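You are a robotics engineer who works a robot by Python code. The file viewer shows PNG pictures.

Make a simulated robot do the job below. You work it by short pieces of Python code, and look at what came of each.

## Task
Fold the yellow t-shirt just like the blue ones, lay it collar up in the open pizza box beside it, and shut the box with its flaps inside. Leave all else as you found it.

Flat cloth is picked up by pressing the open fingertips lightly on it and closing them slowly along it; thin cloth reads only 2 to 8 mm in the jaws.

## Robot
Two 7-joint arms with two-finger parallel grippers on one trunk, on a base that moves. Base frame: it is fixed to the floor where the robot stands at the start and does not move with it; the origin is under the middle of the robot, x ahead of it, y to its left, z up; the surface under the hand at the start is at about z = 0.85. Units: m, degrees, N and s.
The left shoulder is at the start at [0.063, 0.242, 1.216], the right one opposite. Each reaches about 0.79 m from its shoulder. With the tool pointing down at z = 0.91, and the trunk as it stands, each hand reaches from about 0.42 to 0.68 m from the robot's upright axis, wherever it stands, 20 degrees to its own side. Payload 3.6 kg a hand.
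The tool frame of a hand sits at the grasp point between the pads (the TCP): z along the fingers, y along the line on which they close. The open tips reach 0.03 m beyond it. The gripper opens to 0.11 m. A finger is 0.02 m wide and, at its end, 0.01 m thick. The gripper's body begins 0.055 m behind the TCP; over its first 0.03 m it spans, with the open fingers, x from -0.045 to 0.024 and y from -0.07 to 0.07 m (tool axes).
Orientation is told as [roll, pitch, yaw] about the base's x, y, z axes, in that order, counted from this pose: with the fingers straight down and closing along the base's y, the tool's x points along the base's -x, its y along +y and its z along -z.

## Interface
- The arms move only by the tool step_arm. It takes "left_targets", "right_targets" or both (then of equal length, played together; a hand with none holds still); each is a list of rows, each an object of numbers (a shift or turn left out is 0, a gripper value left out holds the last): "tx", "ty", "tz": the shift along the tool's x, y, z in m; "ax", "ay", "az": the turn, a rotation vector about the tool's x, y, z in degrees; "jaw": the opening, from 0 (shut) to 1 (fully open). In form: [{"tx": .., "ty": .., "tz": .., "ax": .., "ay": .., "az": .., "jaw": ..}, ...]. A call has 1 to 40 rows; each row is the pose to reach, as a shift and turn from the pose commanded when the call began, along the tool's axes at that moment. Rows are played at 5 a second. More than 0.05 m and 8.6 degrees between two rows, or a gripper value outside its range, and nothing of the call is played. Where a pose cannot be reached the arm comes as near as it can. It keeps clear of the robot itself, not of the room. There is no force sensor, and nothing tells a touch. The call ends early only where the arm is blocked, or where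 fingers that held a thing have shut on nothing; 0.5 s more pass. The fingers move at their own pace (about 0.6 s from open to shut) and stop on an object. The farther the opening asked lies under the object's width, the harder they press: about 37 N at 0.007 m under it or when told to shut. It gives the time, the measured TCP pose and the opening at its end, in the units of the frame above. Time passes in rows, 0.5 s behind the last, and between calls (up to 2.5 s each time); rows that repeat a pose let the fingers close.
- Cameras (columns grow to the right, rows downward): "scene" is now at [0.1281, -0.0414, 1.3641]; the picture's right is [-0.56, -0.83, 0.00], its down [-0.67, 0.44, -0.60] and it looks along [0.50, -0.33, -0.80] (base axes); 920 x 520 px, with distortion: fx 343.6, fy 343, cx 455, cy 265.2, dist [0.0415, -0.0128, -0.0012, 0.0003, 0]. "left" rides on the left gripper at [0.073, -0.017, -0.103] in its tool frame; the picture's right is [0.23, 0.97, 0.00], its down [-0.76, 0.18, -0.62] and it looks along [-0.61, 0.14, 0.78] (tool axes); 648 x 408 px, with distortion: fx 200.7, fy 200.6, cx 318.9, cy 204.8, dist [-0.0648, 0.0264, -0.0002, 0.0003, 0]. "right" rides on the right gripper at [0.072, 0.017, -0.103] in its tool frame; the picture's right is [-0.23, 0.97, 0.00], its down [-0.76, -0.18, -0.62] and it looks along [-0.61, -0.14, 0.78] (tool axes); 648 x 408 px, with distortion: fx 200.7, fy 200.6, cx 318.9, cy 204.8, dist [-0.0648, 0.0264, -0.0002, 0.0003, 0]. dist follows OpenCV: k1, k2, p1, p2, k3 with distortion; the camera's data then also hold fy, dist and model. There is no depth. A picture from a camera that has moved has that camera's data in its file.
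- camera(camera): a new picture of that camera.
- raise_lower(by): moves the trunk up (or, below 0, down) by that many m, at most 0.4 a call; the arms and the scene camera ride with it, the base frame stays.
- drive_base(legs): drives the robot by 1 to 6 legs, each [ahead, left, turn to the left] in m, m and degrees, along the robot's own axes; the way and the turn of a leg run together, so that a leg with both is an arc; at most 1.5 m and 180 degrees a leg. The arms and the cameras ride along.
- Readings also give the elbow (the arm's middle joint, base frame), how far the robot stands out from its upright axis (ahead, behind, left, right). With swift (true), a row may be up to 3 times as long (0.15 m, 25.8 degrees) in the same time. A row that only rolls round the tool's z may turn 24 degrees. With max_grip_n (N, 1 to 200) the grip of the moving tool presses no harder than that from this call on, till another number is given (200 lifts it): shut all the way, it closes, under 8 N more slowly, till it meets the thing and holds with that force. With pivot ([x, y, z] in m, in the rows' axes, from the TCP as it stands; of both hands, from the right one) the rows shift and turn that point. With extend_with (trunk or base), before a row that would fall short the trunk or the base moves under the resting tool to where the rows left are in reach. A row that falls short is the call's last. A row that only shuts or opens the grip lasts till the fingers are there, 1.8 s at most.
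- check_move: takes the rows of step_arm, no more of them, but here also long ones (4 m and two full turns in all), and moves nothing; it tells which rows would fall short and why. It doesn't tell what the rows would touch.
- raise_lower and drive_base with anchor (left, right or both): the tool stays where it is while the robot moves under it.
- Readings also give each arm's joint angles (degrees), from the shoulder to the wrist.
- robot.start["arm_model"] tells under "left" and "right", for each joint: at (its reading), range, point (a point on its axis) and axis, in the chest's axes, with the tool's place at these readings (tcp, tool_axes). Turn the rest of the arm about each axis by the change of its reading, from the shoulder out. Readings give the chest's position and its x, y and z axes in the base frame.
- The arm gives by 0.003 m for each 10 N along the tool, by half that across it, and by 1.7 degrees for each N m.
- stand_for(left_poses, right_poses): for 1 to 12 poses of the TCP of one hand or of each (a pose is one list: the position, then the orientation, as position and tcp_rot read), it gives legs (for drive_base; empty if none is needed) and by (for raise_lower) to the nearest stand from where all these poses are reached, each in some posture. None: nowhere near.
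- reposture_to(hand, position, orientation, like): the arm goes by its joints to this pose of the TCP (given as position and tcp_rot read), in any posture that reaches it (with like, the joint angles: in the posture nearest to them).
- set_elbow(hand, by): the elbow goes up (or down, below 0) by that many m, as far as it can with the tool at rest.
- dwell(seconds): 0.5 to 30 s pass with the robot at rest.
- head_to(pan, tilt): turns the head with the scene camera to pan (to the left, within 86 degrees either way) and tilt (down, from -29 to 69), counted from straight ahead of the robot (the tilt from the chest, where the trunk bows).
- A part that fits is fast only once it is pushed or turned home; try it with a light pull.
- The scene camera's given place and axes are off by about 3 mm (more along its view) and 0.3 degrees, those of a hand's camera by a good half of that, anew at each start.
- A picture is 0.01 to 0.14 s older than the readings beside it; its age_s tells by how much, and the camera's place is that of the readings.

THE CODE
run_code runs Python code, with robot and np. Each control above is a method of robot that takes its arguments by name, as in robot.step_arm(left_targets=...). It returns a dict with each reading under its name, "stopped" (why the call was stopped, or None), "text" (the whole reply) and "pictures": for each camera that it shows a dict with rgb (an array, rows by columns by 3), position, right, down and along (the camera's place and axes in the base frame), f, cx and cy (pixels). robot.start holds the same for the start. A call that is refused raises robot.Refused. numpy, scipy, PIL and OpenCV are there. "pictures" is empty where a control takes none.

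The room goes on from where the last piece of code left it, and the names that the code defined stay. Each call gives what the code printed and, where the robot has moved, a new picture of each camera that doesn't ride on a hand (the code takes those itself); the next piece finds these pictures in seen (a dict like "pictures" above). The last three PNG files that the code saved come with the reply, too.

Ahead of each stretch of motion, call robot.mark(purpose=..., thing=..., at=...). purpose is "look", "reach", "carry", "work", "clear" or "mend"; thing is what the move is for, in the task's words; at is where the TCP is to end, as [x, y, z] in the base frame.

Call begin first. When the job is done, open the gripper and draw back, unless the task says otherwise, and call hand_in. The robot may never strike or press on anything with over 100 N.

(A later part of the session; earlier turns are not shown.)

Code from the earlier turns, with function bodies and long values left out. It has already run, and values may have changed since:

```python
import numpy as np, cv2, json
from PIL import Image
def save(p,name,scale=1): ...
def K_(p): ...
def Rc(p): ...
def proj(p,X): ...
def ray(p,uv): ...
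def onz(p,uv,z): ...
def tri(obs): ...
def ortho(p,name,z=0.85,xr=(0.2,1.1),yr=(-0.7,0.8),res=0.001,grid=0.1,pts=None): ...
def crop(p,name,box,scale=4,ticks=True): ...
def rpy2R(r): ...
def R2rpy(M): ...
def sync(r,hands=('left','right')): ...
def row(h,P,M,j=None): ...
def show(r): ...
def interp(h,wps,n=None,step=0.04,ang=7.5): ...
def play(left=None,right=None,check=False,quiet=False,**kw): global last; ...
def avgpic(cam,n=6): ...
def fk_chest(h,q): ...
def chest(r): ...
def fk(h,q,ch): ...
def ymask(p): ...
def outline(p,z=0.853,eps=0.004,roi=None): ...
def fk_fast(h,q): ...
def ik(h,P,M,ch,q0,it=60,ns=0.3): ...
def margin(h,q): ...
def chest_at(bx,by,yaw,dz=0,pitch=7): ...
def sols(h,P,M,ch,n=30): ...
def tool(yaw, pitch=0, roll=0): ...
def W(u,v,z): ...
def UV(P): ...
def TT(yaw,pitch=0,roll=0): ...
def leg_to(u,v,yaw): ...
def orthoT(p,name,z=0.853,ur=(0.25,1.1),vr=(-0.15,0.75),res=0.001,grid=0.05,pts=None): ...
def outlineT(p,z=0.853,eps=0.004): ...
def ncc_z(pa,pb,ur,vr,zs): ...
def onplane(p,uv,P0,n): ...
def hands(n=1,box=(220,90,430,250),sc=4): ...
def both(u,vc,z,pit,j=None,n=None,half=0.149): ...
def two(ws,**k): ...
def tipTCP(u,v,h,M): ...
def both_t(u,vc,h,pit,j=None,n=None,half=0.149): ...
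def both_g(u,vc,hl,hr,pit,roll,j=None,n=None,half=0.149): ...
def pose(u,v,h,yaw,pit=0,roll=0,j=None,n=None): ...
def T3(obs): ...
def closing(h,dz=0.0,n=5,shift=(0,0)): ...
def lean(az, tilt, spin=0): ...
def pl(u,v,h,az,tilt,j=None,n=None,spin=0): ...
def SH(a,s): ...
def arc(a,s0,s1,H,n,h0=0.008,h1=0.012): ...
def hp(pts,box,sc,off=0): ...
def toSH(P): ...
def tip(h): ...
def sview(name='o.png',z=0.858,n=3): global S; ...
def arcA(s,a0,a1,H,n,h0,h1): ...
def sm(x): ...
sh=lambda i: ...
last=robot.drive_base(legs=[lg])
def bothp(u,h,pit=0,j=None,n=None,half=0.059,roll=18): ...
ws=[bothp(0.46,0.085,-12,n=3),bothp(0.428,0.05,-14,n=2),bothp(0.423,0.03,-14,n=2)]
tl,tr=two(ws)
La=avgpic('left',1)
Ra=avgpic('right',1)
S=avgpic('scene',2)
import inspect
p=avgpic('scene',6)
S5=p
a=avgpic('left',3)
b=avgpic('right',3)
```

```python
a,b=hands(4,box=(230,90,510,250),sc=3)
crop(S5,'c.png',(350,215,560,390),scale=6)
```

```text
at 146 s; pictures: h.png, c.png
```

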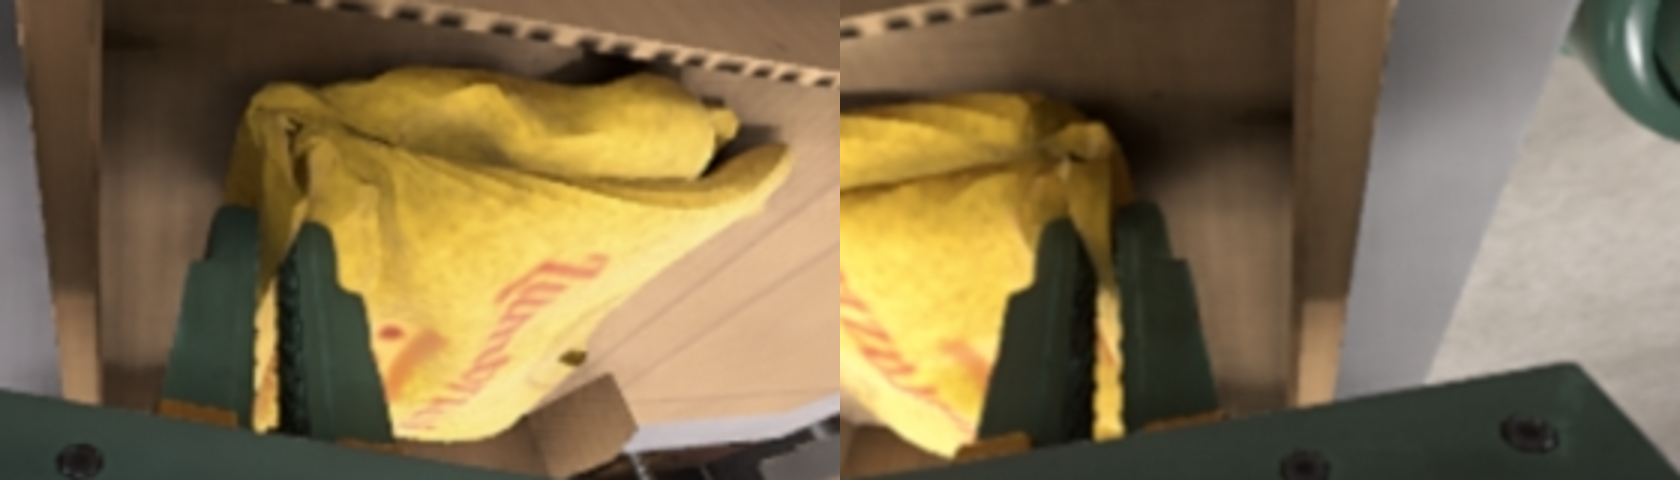

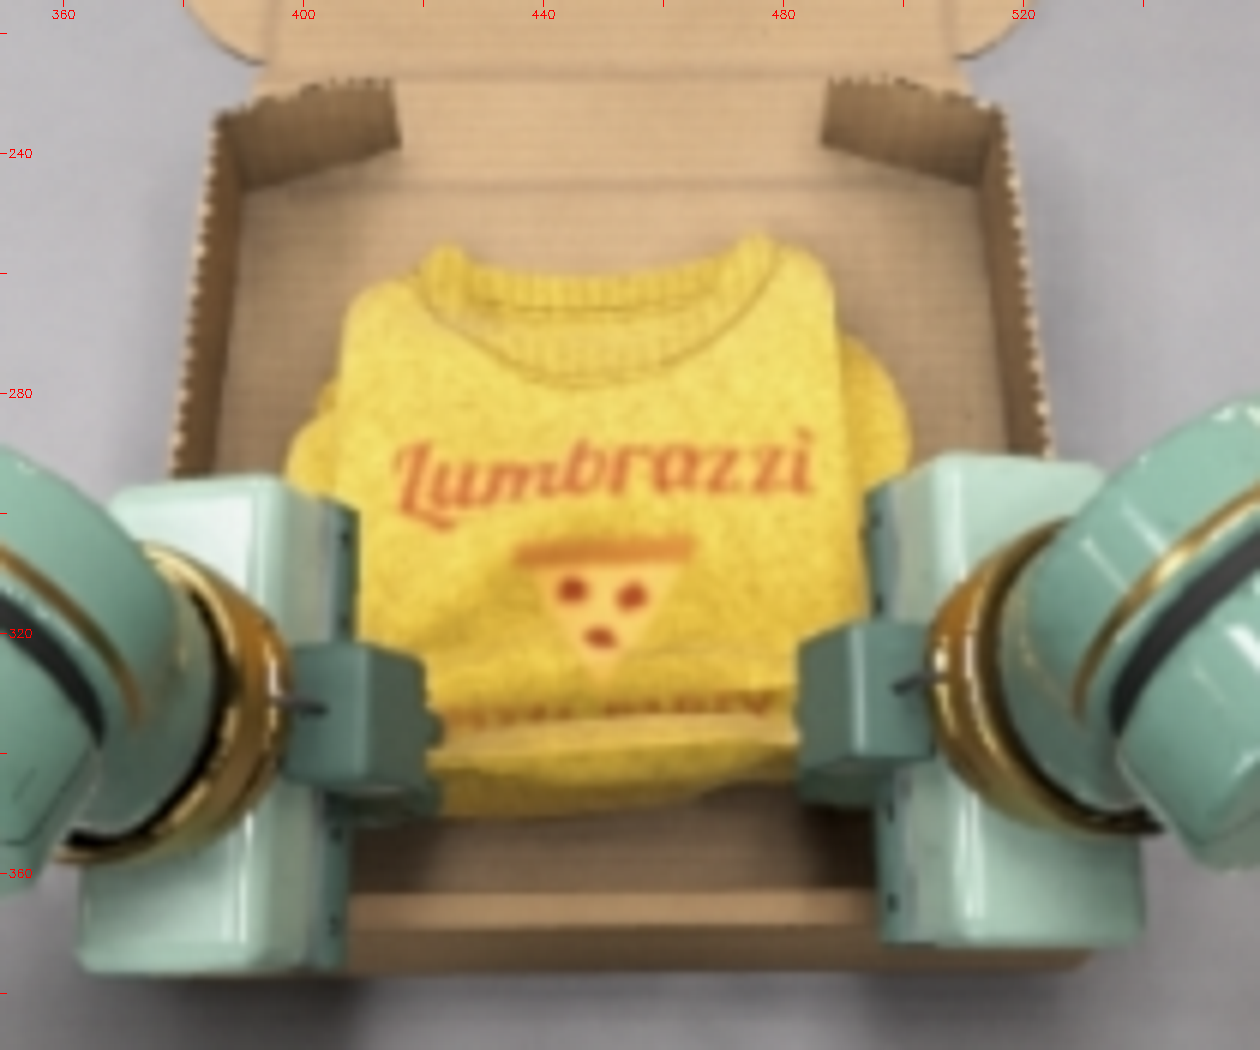

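```python
ws=[bothp(0.423,0.028,-14,0.27,3),bothp(0.417,0.062,-14,0.27,3),bothp(0.43,0.10,-14,0.27,None,half=0.09),bothp(0.47,0.13,-14,0.27,None,half=0.19,roll=10)]
L,R=two(ws)
c=play(L,R,check=True)
if 'every' in c['text']:
    robot.mark(purpose='clear',thing='yellow t-shirt',at=[float(x) for x in L[-1][0]])
    r=play(L,R)
    p=avgpic('scene',6); S6=p
    crop(S6,'c.png',(350,215,560,390),scale=6)
    a=avgpic('left',3); b=avgpic('right',3)
    Image.fromarray(np.hstack([a['rgb'],b['rgb']])).resize((1944,612),Image.BICUBIC).save('h.png')
```

```text
every row is in reach
t 148.6 stopped None
  left [0.4533, -0.1367, 1.0122] [14.3, -9.8, -97.1] w 0.0294 q [51.9, 60.2, -72.1, 134.4, 79.8, -90.9, 8.2] elb [0.3151, 0.1731, 1.2059]
  right [0.4228, -0.5268, 1.0168] [-14.2, -9.7, 88.1] w 0.0297 q [68.8, 58.8, -89.8, 133.8, 79.4, -84.2, 11.2] elb [0.2579, -0.8178, 1.241]
  base [0.0877, -0.3066, -4.9] chest [0.1121, -0.3096, 1.3183] [0.9946, -0.087, -0.0558] trunk [-0.432, 0.331] out [0.39, 0.31, 0.56, 0.56]
  err left [-0.1  1.1  0.5] mm 0.2 deg
  err right [-0.   0.2  0.1] mm 0.2 deg
at 149 s; pictures: scene, c.png, h.png
```

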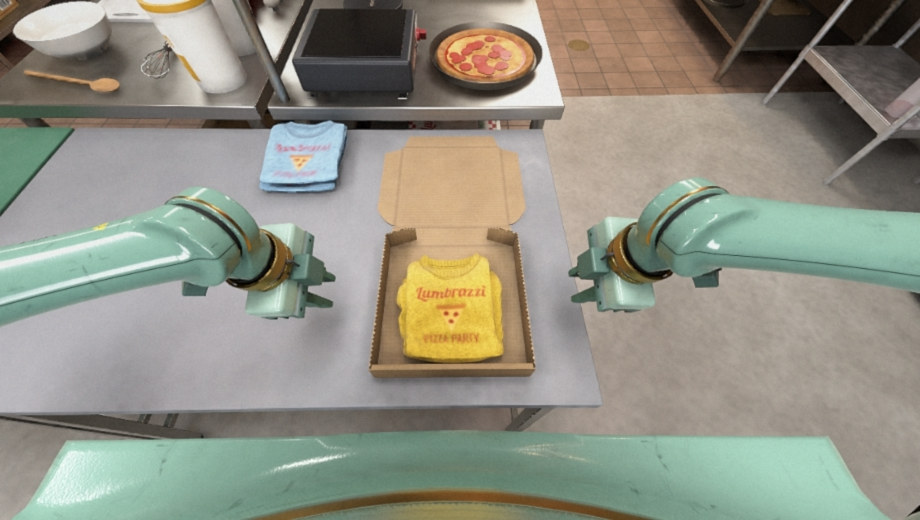

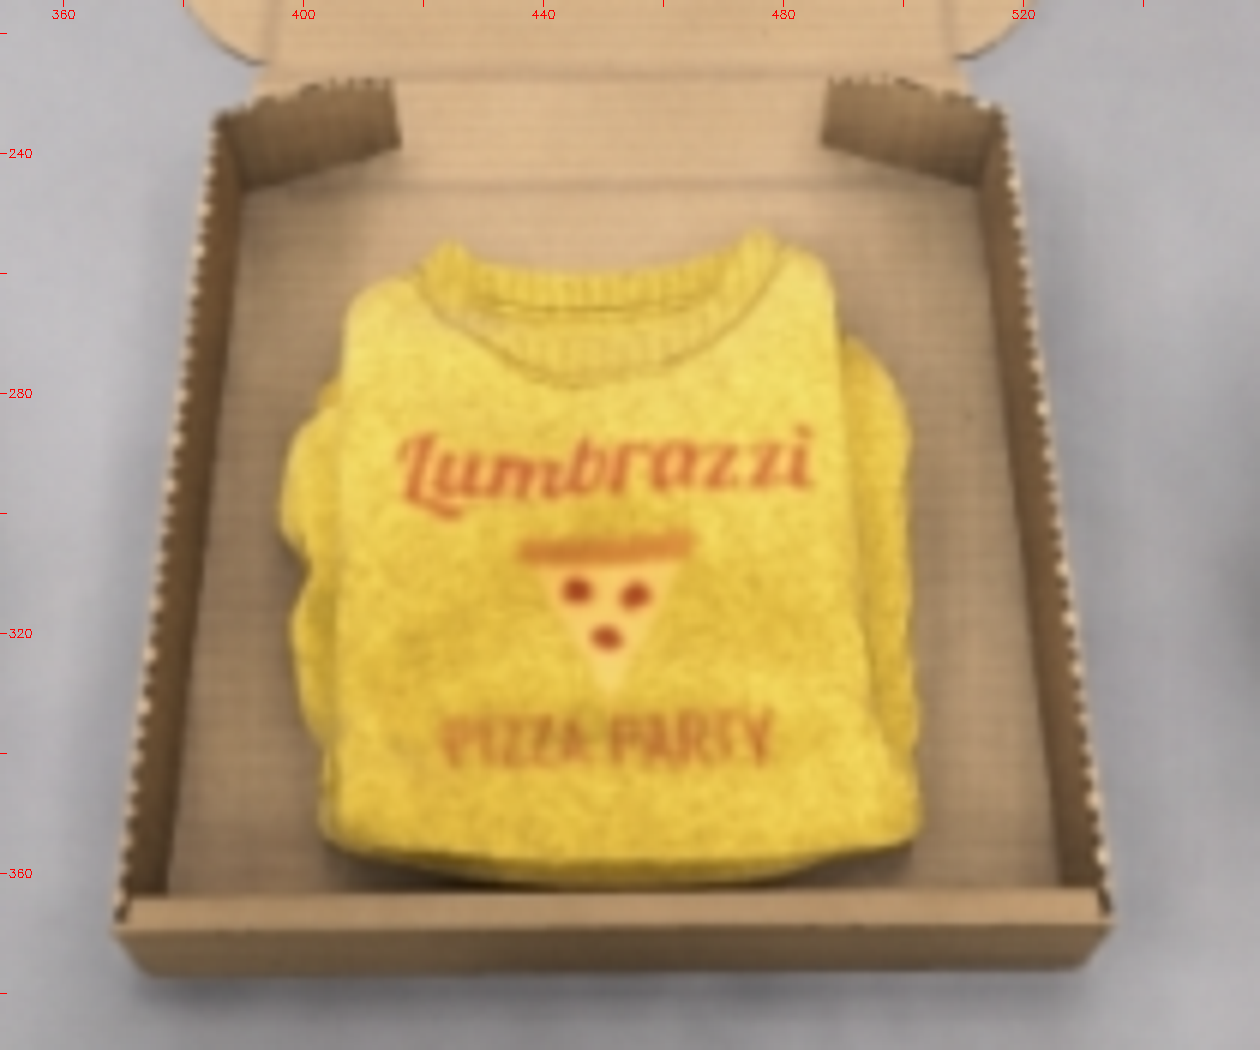

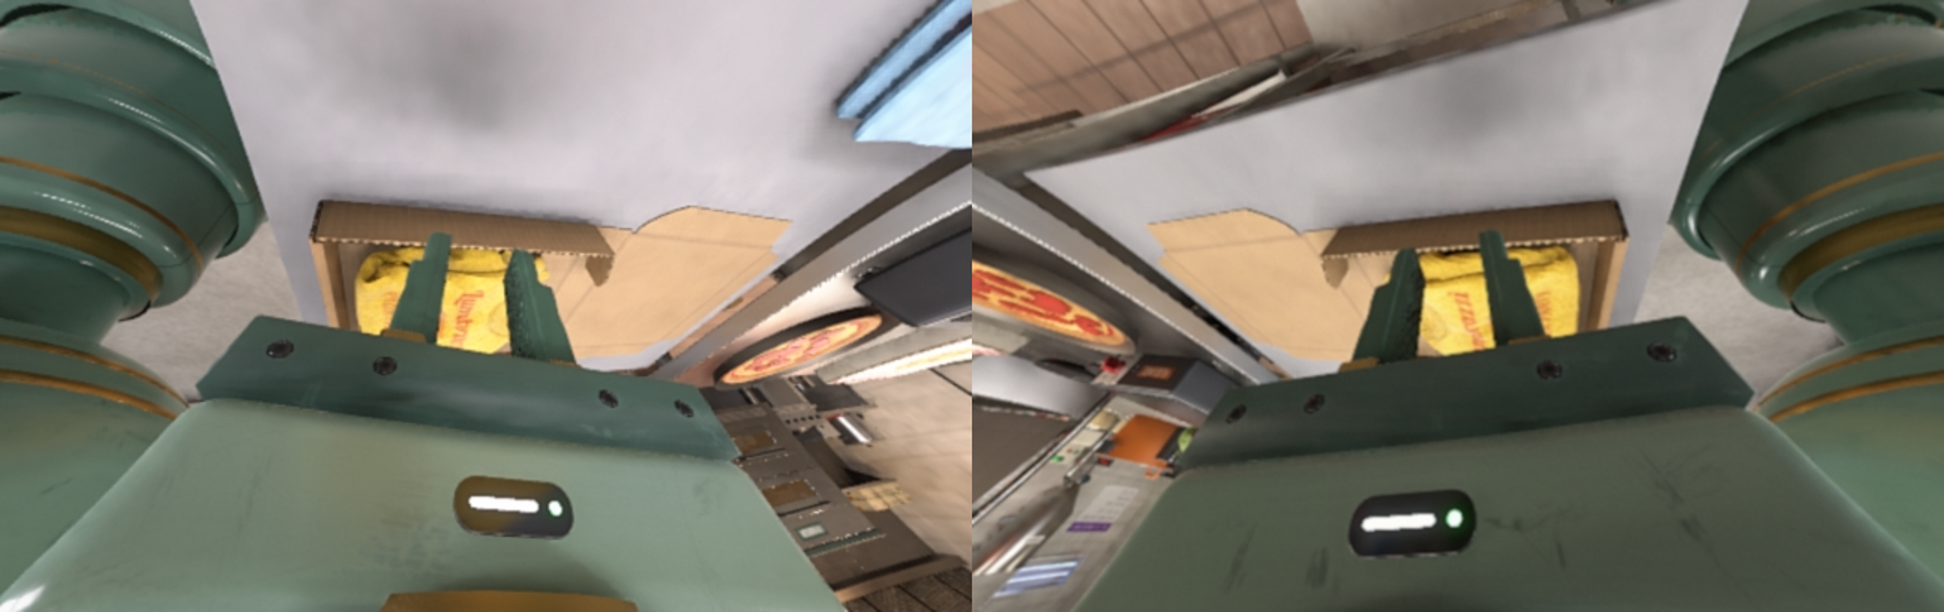

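```python
A6=avgpic('left',6); B6=avgpic('right',6)
crop(A6,'a.png',(195,120,435,250),scale=6)
crop(B6,'b.png',(215,120,455,250),scale=6)
orthoT(S6,'o.png',z=0.880,ur=(0.33,0.72),vr=(-0.48,-0.12),res=0.0004)
```

```text
at 149 s; pictures: a.png, b.png, o.png
```

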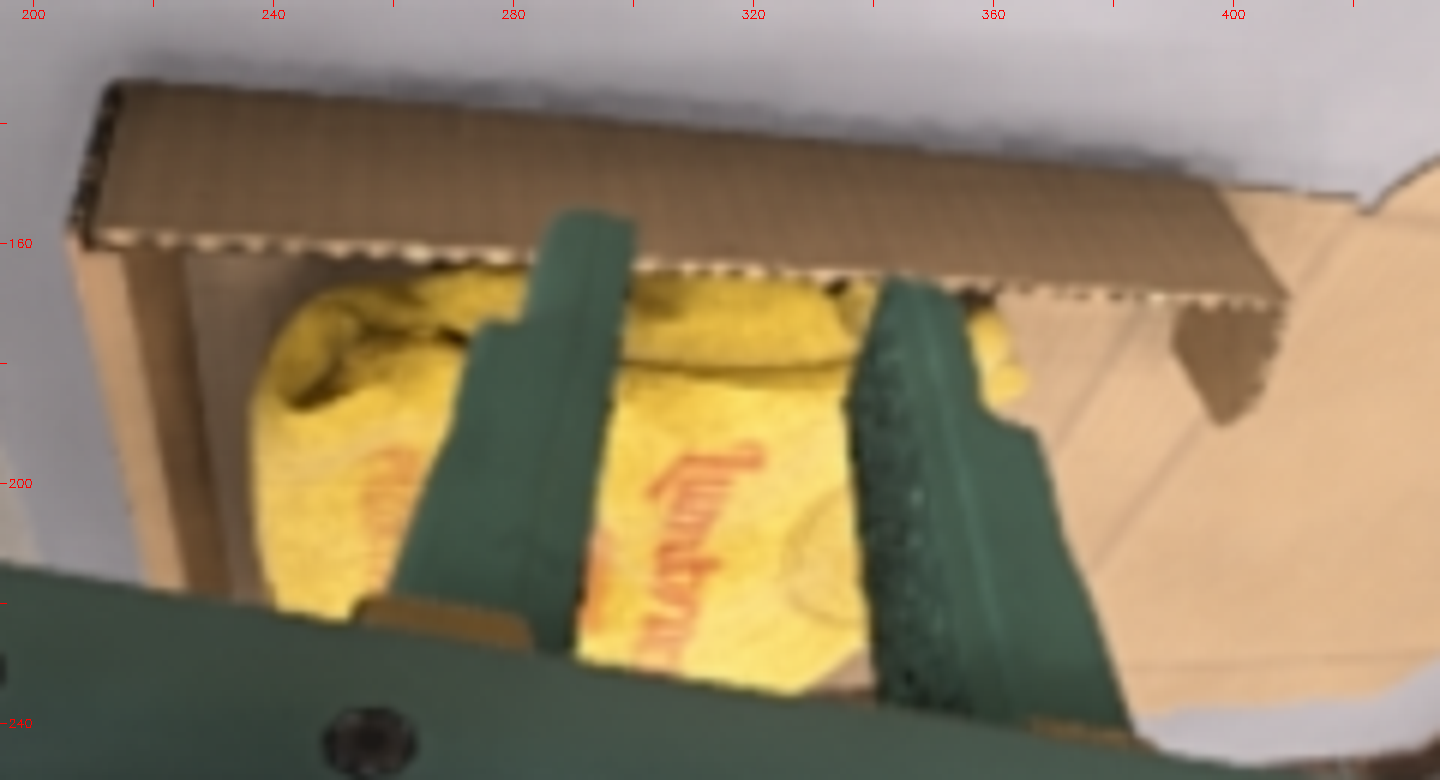

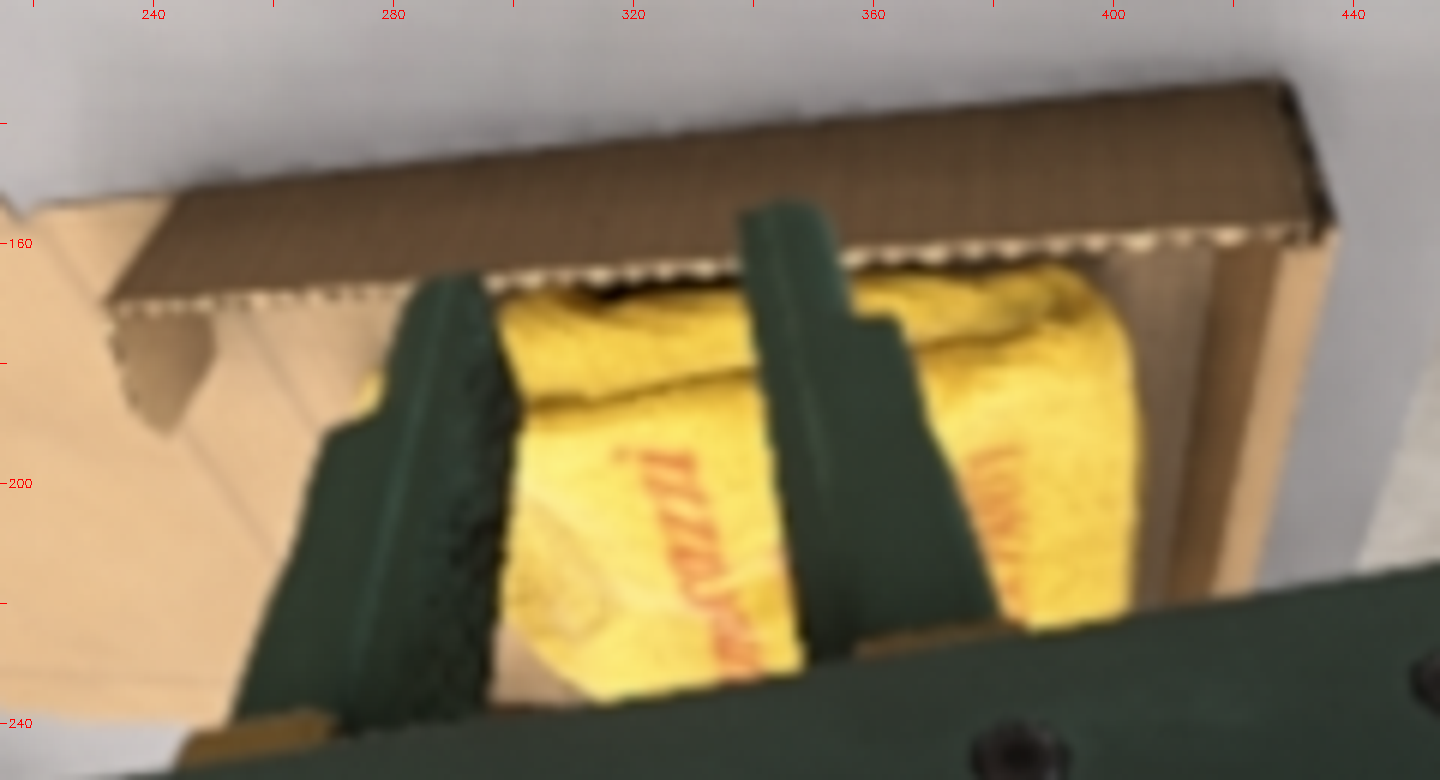

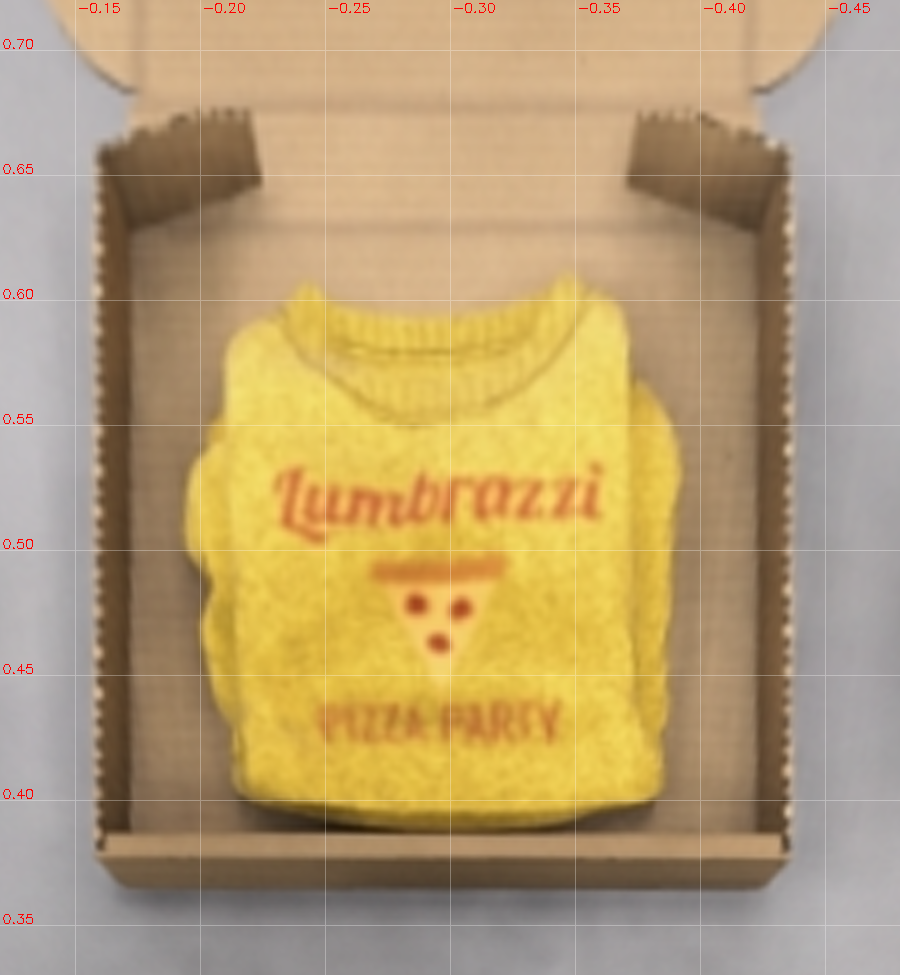

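```python
def cp(x,y,box,sc): return (box[0]+x/sc-0.5,box[1]+y/sc-0.5)
bs=(350,215,560,390); ba=(195,120,435,250); bb=(215,120,455,250)
print('i dot',T3([(S6,cp(803,432,bs,6)),(B6,cp(625,455,bb,6))]))
print('i foot',T3([(S6,cp(808,487,bs,6)),(B6,cp(692,455,bb,6))]))
print('L top',T3([(S6,cp(432,436,bs,6)),(A6,cp(760,462,ba,6))]))
print('L foot',T3([(S6,cp(410,503,bs,6)),(A6,cp(685,455,ba,6))]))
print('P',T3([(S6,cp(445,740,bs,6)),(A6,cp(392,452,ba,6))]))
print('Y',T3([(S6,cp(768,735,bs,6)),(B6,cp(998,450,bb,6))]))
print('left wall back top',T3([(S6,cp(217,120,bs,6)),(A6,cp(1286,300,ba,6))]))
print('right wall back top',T3([(S6,cp(1003,110,bs,6)),(B6,cp(108,308,bb,6))]))
print('left ear tip top',T3([(S6,cp(393,82,bs,6)),(A6,cp(1225,425,ba,6))]))
print('right ear tip top',T3([(S6,cp(828,78,bs,6)),(B6,cp(165,432,bb,6))]))
print('left front top',T3([(S6,cp(115,928,bs,6)),(A6,cp(70,228,ba,6))]))
print('right front top',T3([(S6,cp(1112,922,bs,6)),(B6,cp(1335,222,bb,6))]))
print('left front bot',T3([(S6,cp(148,975,bs,6)),(A6,cp(108,82,ba,6))]))
print('right front bot',T3([(S6,cp(1080,966,bs,6)),(B6,cp(1290,78,bb,6))]))
print('left notch',T3([(S6,cp(265,63,bs,6)),(A6,cp(1365,212,ba,6))]))
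print('right notch',T3([(S6,cp(958,57,bs,6)),(B6,cp(22,215,bb,6))]))
crop(A6,'a.png',(400,110,560,260),scale=7)
crop(B6,'b.png',(90,110,250,260),scale=7)
crop(S6,'c.png',(360,115,550,255),scale=7)
```

```text
i dot (array([ 0.522 , -0.3568,  0.8939]), [array([0.1, 1.5]), array([-1.6,  0.7])])
i foot (array([ 0.5031, -0.3573,  0.8943]), [array([0.2, 1.3]), array([-1.4,  0.6])])
L top (array([ 0.5263, -0.2408,  0.8875]), [array([-0.,  1.]), array([1. , 0.4])])
L foot (array([ 0.503 , -0.2352,  0.8897]), [array([-0. ,  0.4]), array([0.5, 0.2])])
P (array([ 0.4306, -0.2475,  0.8782]), [array([-0.2,  0.9]), array([1. , 0.4])])
Y (array([ 0.428 , -0.3433,  0.881 ]), [array([0.7, 2. ]), array([-2.2,  1. ])])
left wall back top (array([ 0.6421, -0.1651,  0.9004]), [array([0.1, 0.5]), array([0.7, 0.2])])
right wall back top (array([ 0.6357, -0.4276,  0.9082]), [array([-0.3,  1.2]), array([-1.8,  0.5])])
left ear tip top (array([ 0.6658, -0.2222,  0.8888]), [array([0.2, 0.8]), array([1. , 0.3])])
right ear tip top (array([ 0.6584, -0.3716,  0.8969]), [array([-0.3,  1.4]), array([-1.6,  0.5])])
left front top (array([ 0.3722, -0.1633,  0.9001]), [array([-0.3,  0.5]), array([0.8, 0.4])])
right front top (array([ 0.3683, -0.4305,  0.9055]), [array([0.9, 1.3]), array([-2.2,  1.1])])
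left front bot (array([ 0.3722, -0.1627,  0.8518]), [array([-0.2,  0.3]), array([0.4, 0.2])])
right front bot (array([ 0.369 , -0.4308,  0.8579]), [array([0.8, 1.2]), array([-1.8,  1. ])])
left notch (array([ 0.7034, -0.1692,  0.8523]), [array([0.3, 0.9]), array([1.3, 0.3])])
right notch (array([ 0.6966, -0.4246,  0.8597]), [array([-0.4,  1.3]), array([-1.8,  0.4])])
at 149 s; pictures: a.png, b.png, c.png
```

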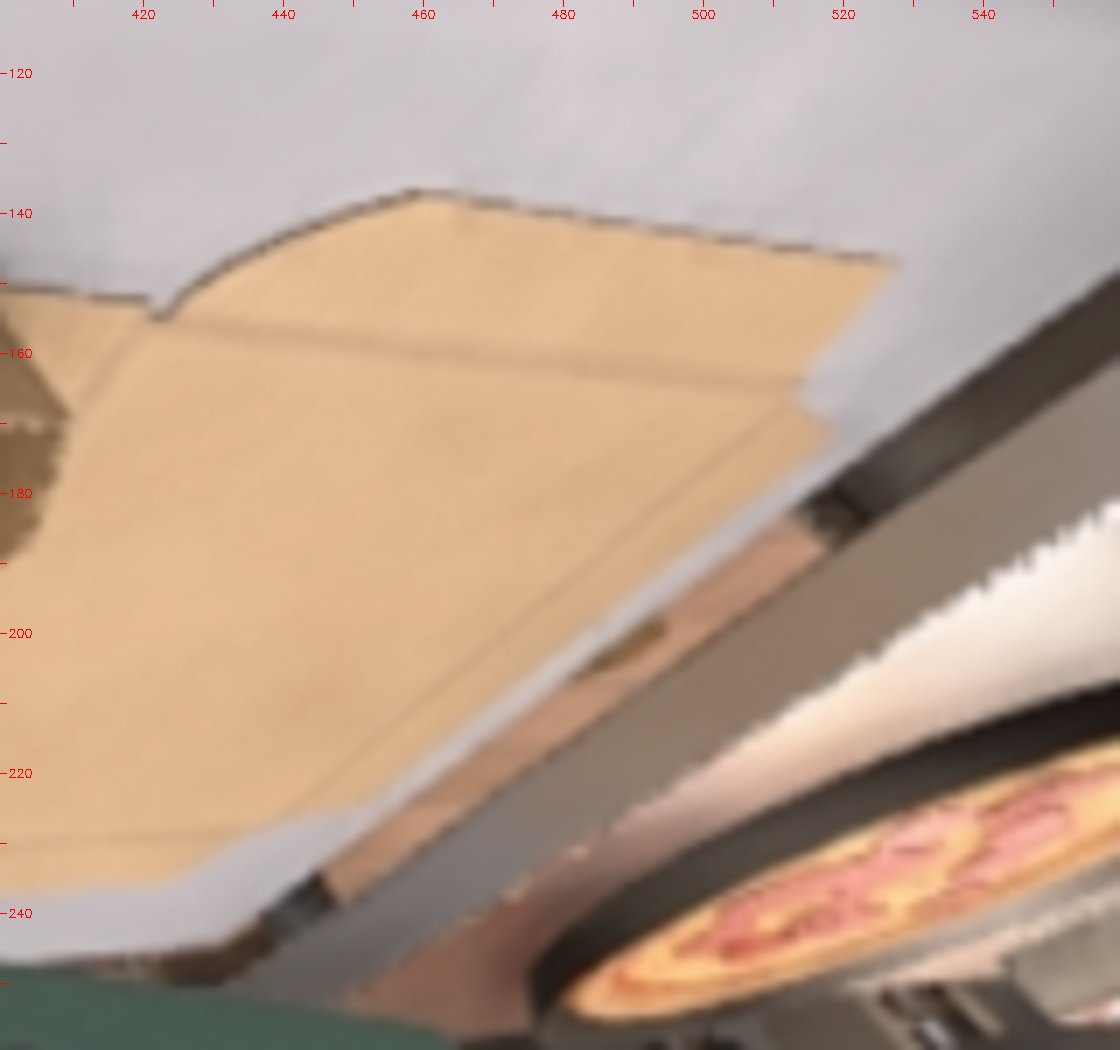

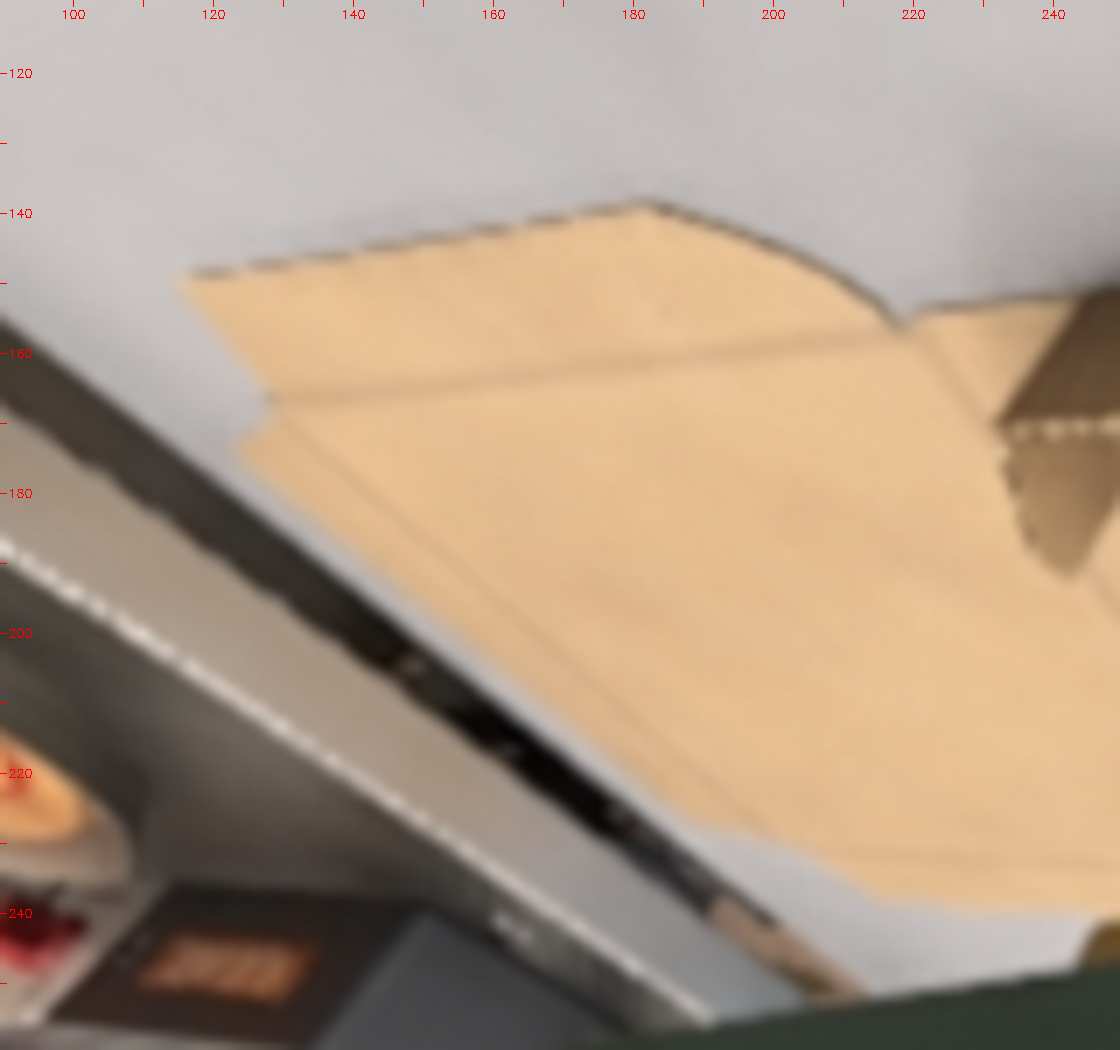

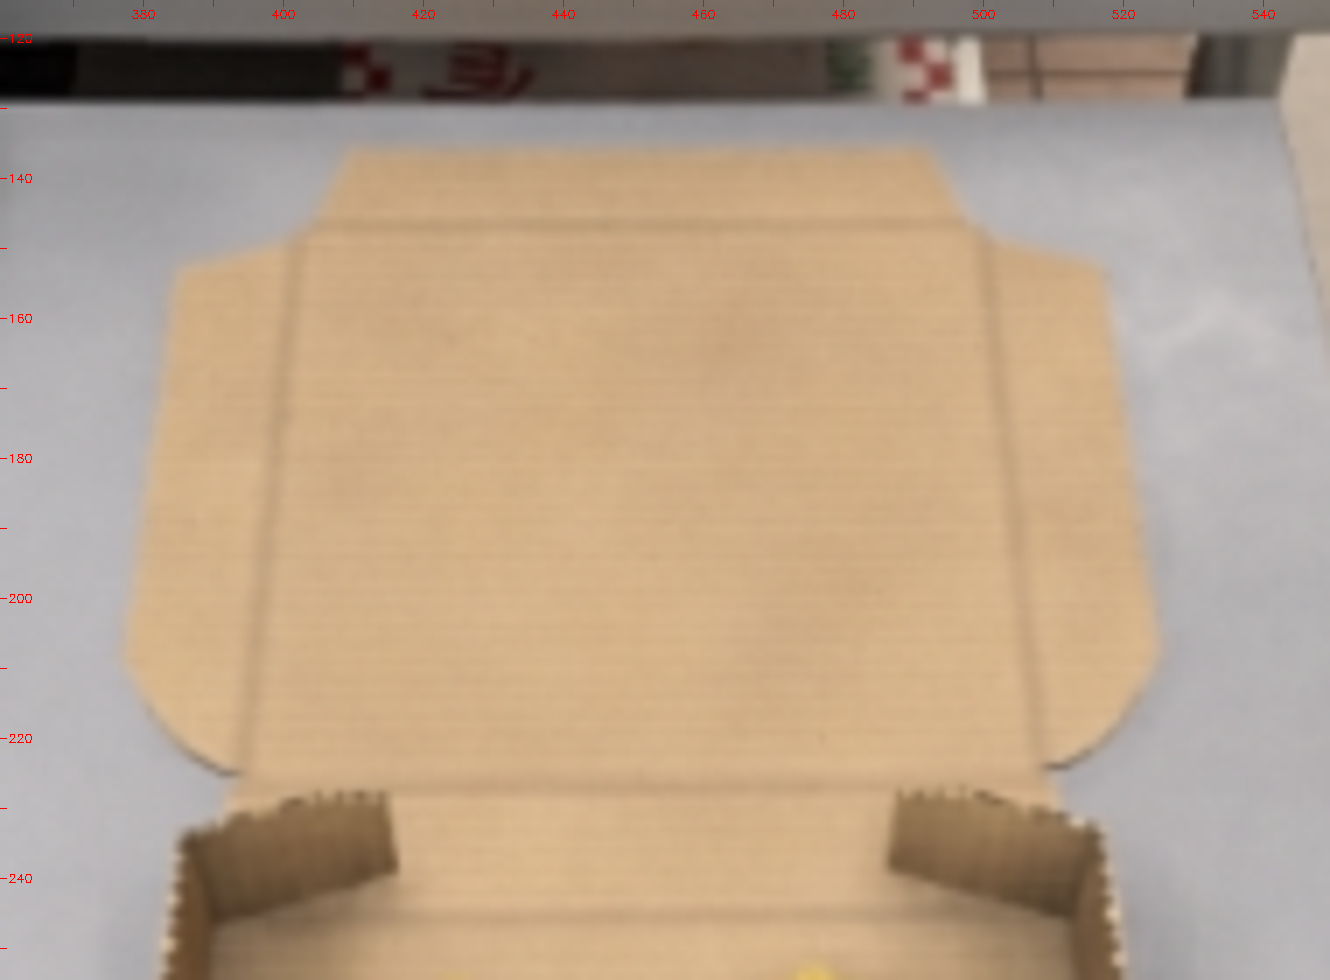

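```python
am=robot.start['arm_model']
print(am['left'])
print({k:robot.start[k] for k in robot.start if 'chest' in k or 'stands' in k or 'trunk' in k})
for pit in (0,-10,-20,-30):
  for u in (0.78,0.80):
    l=pose(u,-0.17,0.0,0,pit,0); r_=pose(u,-0.425,0.004,0,pit,0)
    s=robot.stand_for(left_poses=[list(map(float,l[0]))+list(map(float,R2rpy(l[1])))],right_poses=[list(map(float,r_[0]))+list(map(float,R2rpy(r_[1])))])
    print(pit,u,s['text'][:200].replace('\n',' | '))
```

```text
{'at': [94.19, 11.22, -94.75, 111.75, 117.92, -104.28, 133.7], 'range': [[-66.0, 170.0], [-23.0, 147.0], [-147.0, 147.0], [2.0, 144.0], [-164.0, 164.0], [-164.0, 164.0], [-172.0, 172.0]], 'point': [[0.0195, 0.1739, 0.0002], [0.0195, 0.2419, 0.0002], [0.111, 0.2602, 0.0069], [0.3305, 0.2741, 0.0206], [0.3428, 0.1785, 0.0136], [0.3081, -0.0134, -0.0041], [0.3151, -0.0133, -0.0586]], 'axis': [[0.0, -1.0, 0.0002], [-0.0735, 0.0002, 0.9973], [-0.9783, -0.1945, -0.072], [0.0571, 0.0811, -0.9951], [0.1773, 0.98, 0.09], [-0.6862, 0.5963, 0.4167], [-0.1279, -0.0015, 0.9918]], 'slides': [False, False, False, False, False, False, False], 'tcp': [0.3324, -0.0131, -0.1925], 'tool_axes': [[-0.9918, -0.002, -0.1279], [-0.0022, 1.0, 0.0012], [0.1279, 0.0015, -0.9918]]}
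{'trunk travel left (down, up)': [-0.331, 0.432], 'stands out': [0.44, 0.27, 0.33, 0.6], 'chest position': [0.0439, -0.0004, 1.2182], 'chest axes': [[0.9926, 0.0, -0.1211], [0.0, 1.0, 0.0002], [0.1211, -0.0002, 0.9926]]}
0 0.78 legs: [] | by: -0.4
0 0.8 legs: [] | by: -0.4
-10 0.78 legs: [] | by: -0.4
-10 0.8 legs: [] | by: -0.4
-20 0.78 legs: [] | by: -0.3
-20 0.8 legs: [] | by: -0.4
-30 0.78 legs: [] | by: -0.2
-30 0.8 legs: [] | by: -0.3
at 149 s; pictures: scene
```

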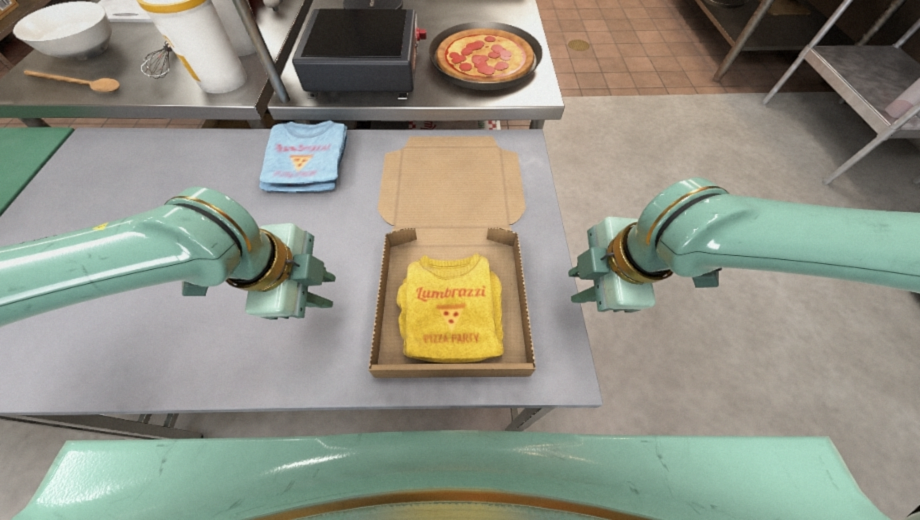

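```python
robot.mark(purpose='reach',thing='pizza box lid',at=[float(x) for x in pose(0.775,-0.17,0.02,0,-18,-3)[0]])
r=robot.raise_lower(by=-0.13,anchor='both'); last=r; sync(r); show(r)
r=robot.head_to(pan=0,tilt=40); last=r
print(r['text'])
L=interp('left',[pose(0.62,-0.145,0.11,-35,-17,-6,0.7),pose(0.72,-0.165,0.075,-6,-18,-3,1.0),pose(0.775,-0.170,0.022,0,-18,-3,1.0)])
R=interp('right',[pose(0.62,-0.45,0.115,35,-17,6,0.7),pose(0.72,-0.43,0.08,6,-18,3,1.0),pose(0.775,-0.425,0.026,0,-18,3,1.0)])
print(len(L),len(R))
c=play(L,R,check=True)
```

```text
t 150.6 stopped None
  left [0.453, -0.1374, 1.0124] [14.4, -9.8, -97.1] w 0.0294 q [64.7, 62.6, -66.5, 143.5, 98.5, -102.8, 18.0] elb [0.3421, 0.179, 1.1591]
  right [0.4226, -0.5266, 1.0171] [-14.3, -9.4, 88.1] w 0.0297 q [83.8, 61.4, -85.9, 142.5, 97.1, -94.0, 18.4] elb [0.2761, -0.8271, 1.201]
  base [0.0877, -0.3066, -4.9] chest [0.1298, -0.3109, 1.2378] [0.9906, -0.0866, -0.1058] trunk [-0.35, 0.413] out [0.39, 0.31, 0.57, 0.57]
time: 151.8
left_position: [0.4532, -0.1374, 1.0121]
left_tcp_rot: [14.4, -9.8, -97.1]
left_grip_width: 0.0294
left_joint angles: [64.7, 62.6, -66.5, 143.4, 98.4, -102.8, 17.9]
left_elbow: [0.3421, 0.179, 1.1591]
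right_position: [0.4228, -0.5265, 1.0165]
right_tcp_rot: [-14.2, -9.4, 88.1]
right_grip_width: 0.0297
right_joint angles: [83.8, 61.4, -86.0, 142.5, 97.1, -94.0, 18.3]
right_elbow: [0.2761, -0.8271, 1.201]
trunk travel left (down, up): [-0.35, 0.413]
robot x, y, heading: [0.0877, -0.3066, -4.9]
stands out: [0.39, 0.31, 0.57, 0.57]
chest position: [0.1299, -0.3109, 1.2377]
chest axes: [[0.9906, -0.0866, -0.1059], [0.0871, 0.9962, 0.0], [0.1055, -0.0092, 0.9944]]
head pan, tilt: [-0.1, 40.0]
14 14
every row is in reach
at 152 s; pictures: scene
```

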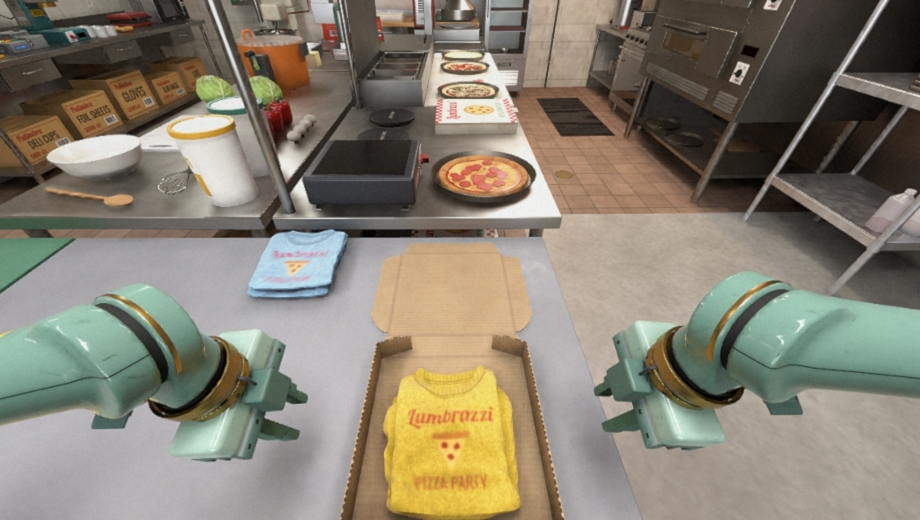

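```python
for pit in (-18,-22,-25):
  for h,v,rl,hh in (('left',-0.17,-3,0),('right',-0.425,3,0.004)):
    P,M,_=pose(0.775,v,hh,0,pit,rl)
    q,e,ea,pts=ik(h,P,M,chest(last),[60,20,-70,50,60,-60,90 if h=='left' else 90])
    print(pit,h,q.round(0),round(e,4),round(ea,1))
PIT=-22
L=interp('left',[pose(0.62,-0.145,0.11,-35,-19,-6,0.7),pose(0.72,-0.165,0.075,-6,PIT,-3,1.0),pose(0.775,-0.170,0.016,0,PIT,-3,1.0)])
R=interp('right',[pose(0.62,-0.45,0.115,35,-19,6,0.7),pose(0.72,-0.43,0.08,6,PIT,3,1.0),pose(0.775,-0.425,0.020,0,PIT,3,1.0)])
c=play(L,R,check=True)
if 'every' in c['text']:
    robot.mark(purpose='reach',thing='side flaps of the pizza box lid',at=[float(x) for x in L[-1][0]])
    r=play(L,R)
    A7,B7=hands(4,box=(150,60,500,270),sc=2)
    S7=avgpic('scene',4); crop(S7,'c.png',(310,180,600,400),scale=5)
```

```text
-18 left [ 68.  12. -66.  50.  73. -81.  58.] 0.0 0.0
-18 right [ 69.  10. -66.  48.  74. -81.  58.] 0.0 0.0
-22 left [ 66.  15. -66.  56.  69. -79.  62.] 0.0 0.0
-22 right [ 67.  13. -67.  54.  69. -79.  61.] 0.0 0.0
-25 left [ 65.  17. -66.  60.  65. -77.  64.] 0.0 0.0
-25 right [ 66.  15. -67.  59.  65. -77.  63.] 0.0 0.0
every row is in reach
t 155.4 stopped None
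  left [0.7477, -0.2276, 0.895] [-3.0, -21.9, -4.4] w 0.1101 q [67.8, 16.2, -67.4, 58.9, 71.1, -80.8, 63.6] elb [0.4502, -0.0352, 1.0999]
  right [0.7277, -0.4842, 0.9001] [3.4, -21.8, -4.8] w 0.1095 q [75.5, 15.7, -82.4, 57.0, 79.8, -73.5, 65.2] elb [0.4121, -0.6348, 1.1309]
  base [0.0877, -0.3066, -4.9] chest [0.1298, -0.311, 1.2378] [0.9906, -0.0866, -0.1057] trunk [-0.35, 0.413] out [0.67, 0.31, 0.38, 0.37]
  err left [-0.5  0.2 -1.8] mm 0.1 deg
  err right [-0.3  1.  -0.7] mm 0.4 deg
at 155 s; pictures: scene, h.png, c.png
```

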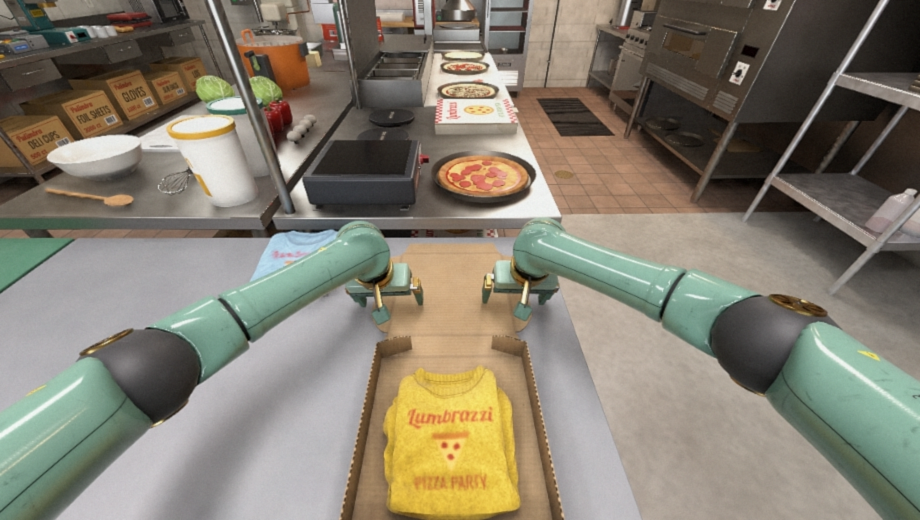

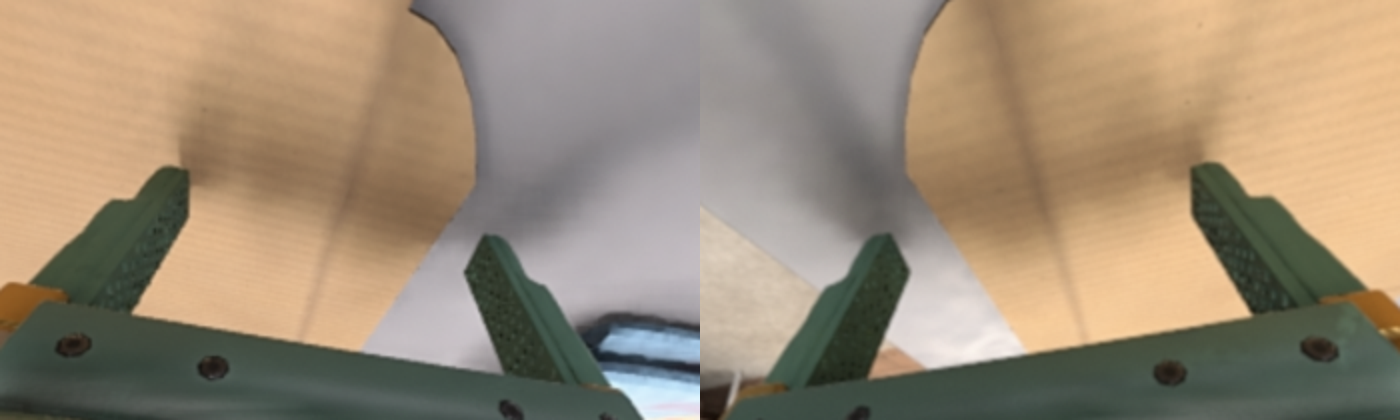

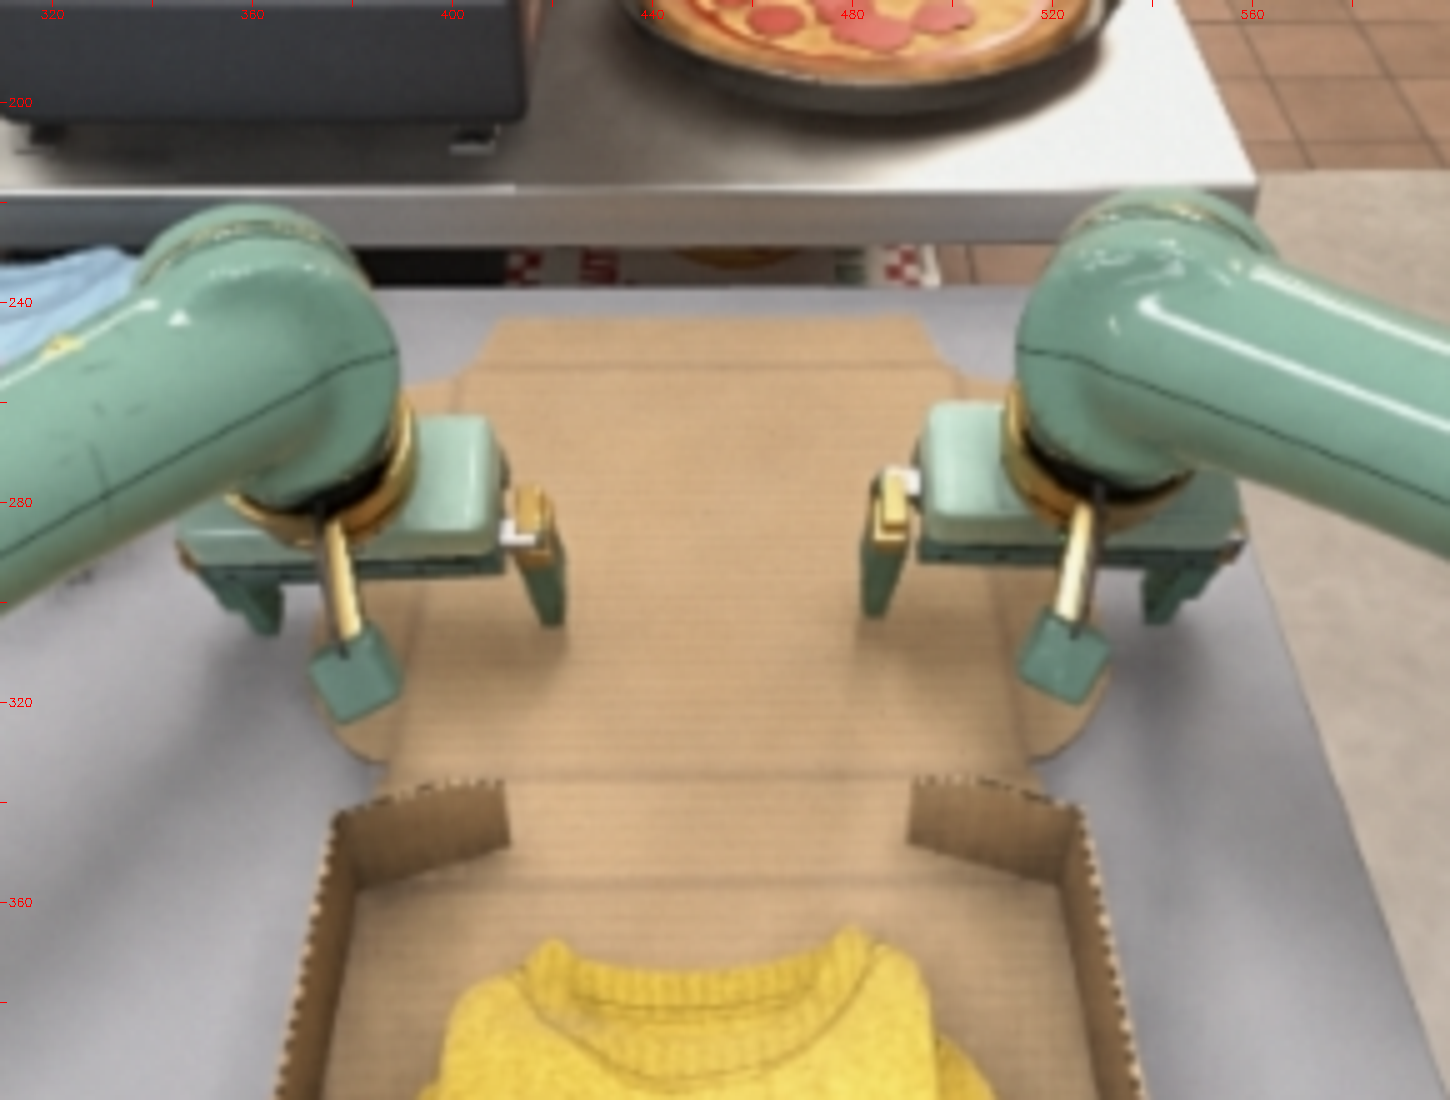

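```python
A7=avgpic('left',8); B7=avgpic('right',8)
crop(A7,'a.png',(310,30,440,210),scale=6); crop(B7,'b.png',(200,30,330,210),scale=6)
ia=np.array(Image.open('a.png')); ib=np.array(Image.open('b.png')); Image.fromarray(np.hstack([ia,ib])).save('a.png')
orthoT(A7,'o1.png',z=0.853,ur=(0.68,0.86),vr=(-0.25,-0.08),res=0.00025,grid=0.01)
orthoT(B7,'o2.png',z=0.858,ur=(0.68,0.86),vr=(-0.51,-0.34),res=0.00025,grid=0.01)
i1=np.array(Image.open('o1.png')); i2=np.array(Image.open('o2.png')); n=min(len(i1),len(i2)); Image.fromarray(np.hstack([i1[:n],i2[:n]])).save('o.png')
Image.fromarray(np.hstack([A7['rgb'],B7['rgb']])).resize((1944,612),Image.BICUBIC).save('h.png')
import os
for f in ('b.png','o1.png','o2.png'): os.remove(f)
```

```text
at 155 s; pictures: a.png, o.png, h.png
```

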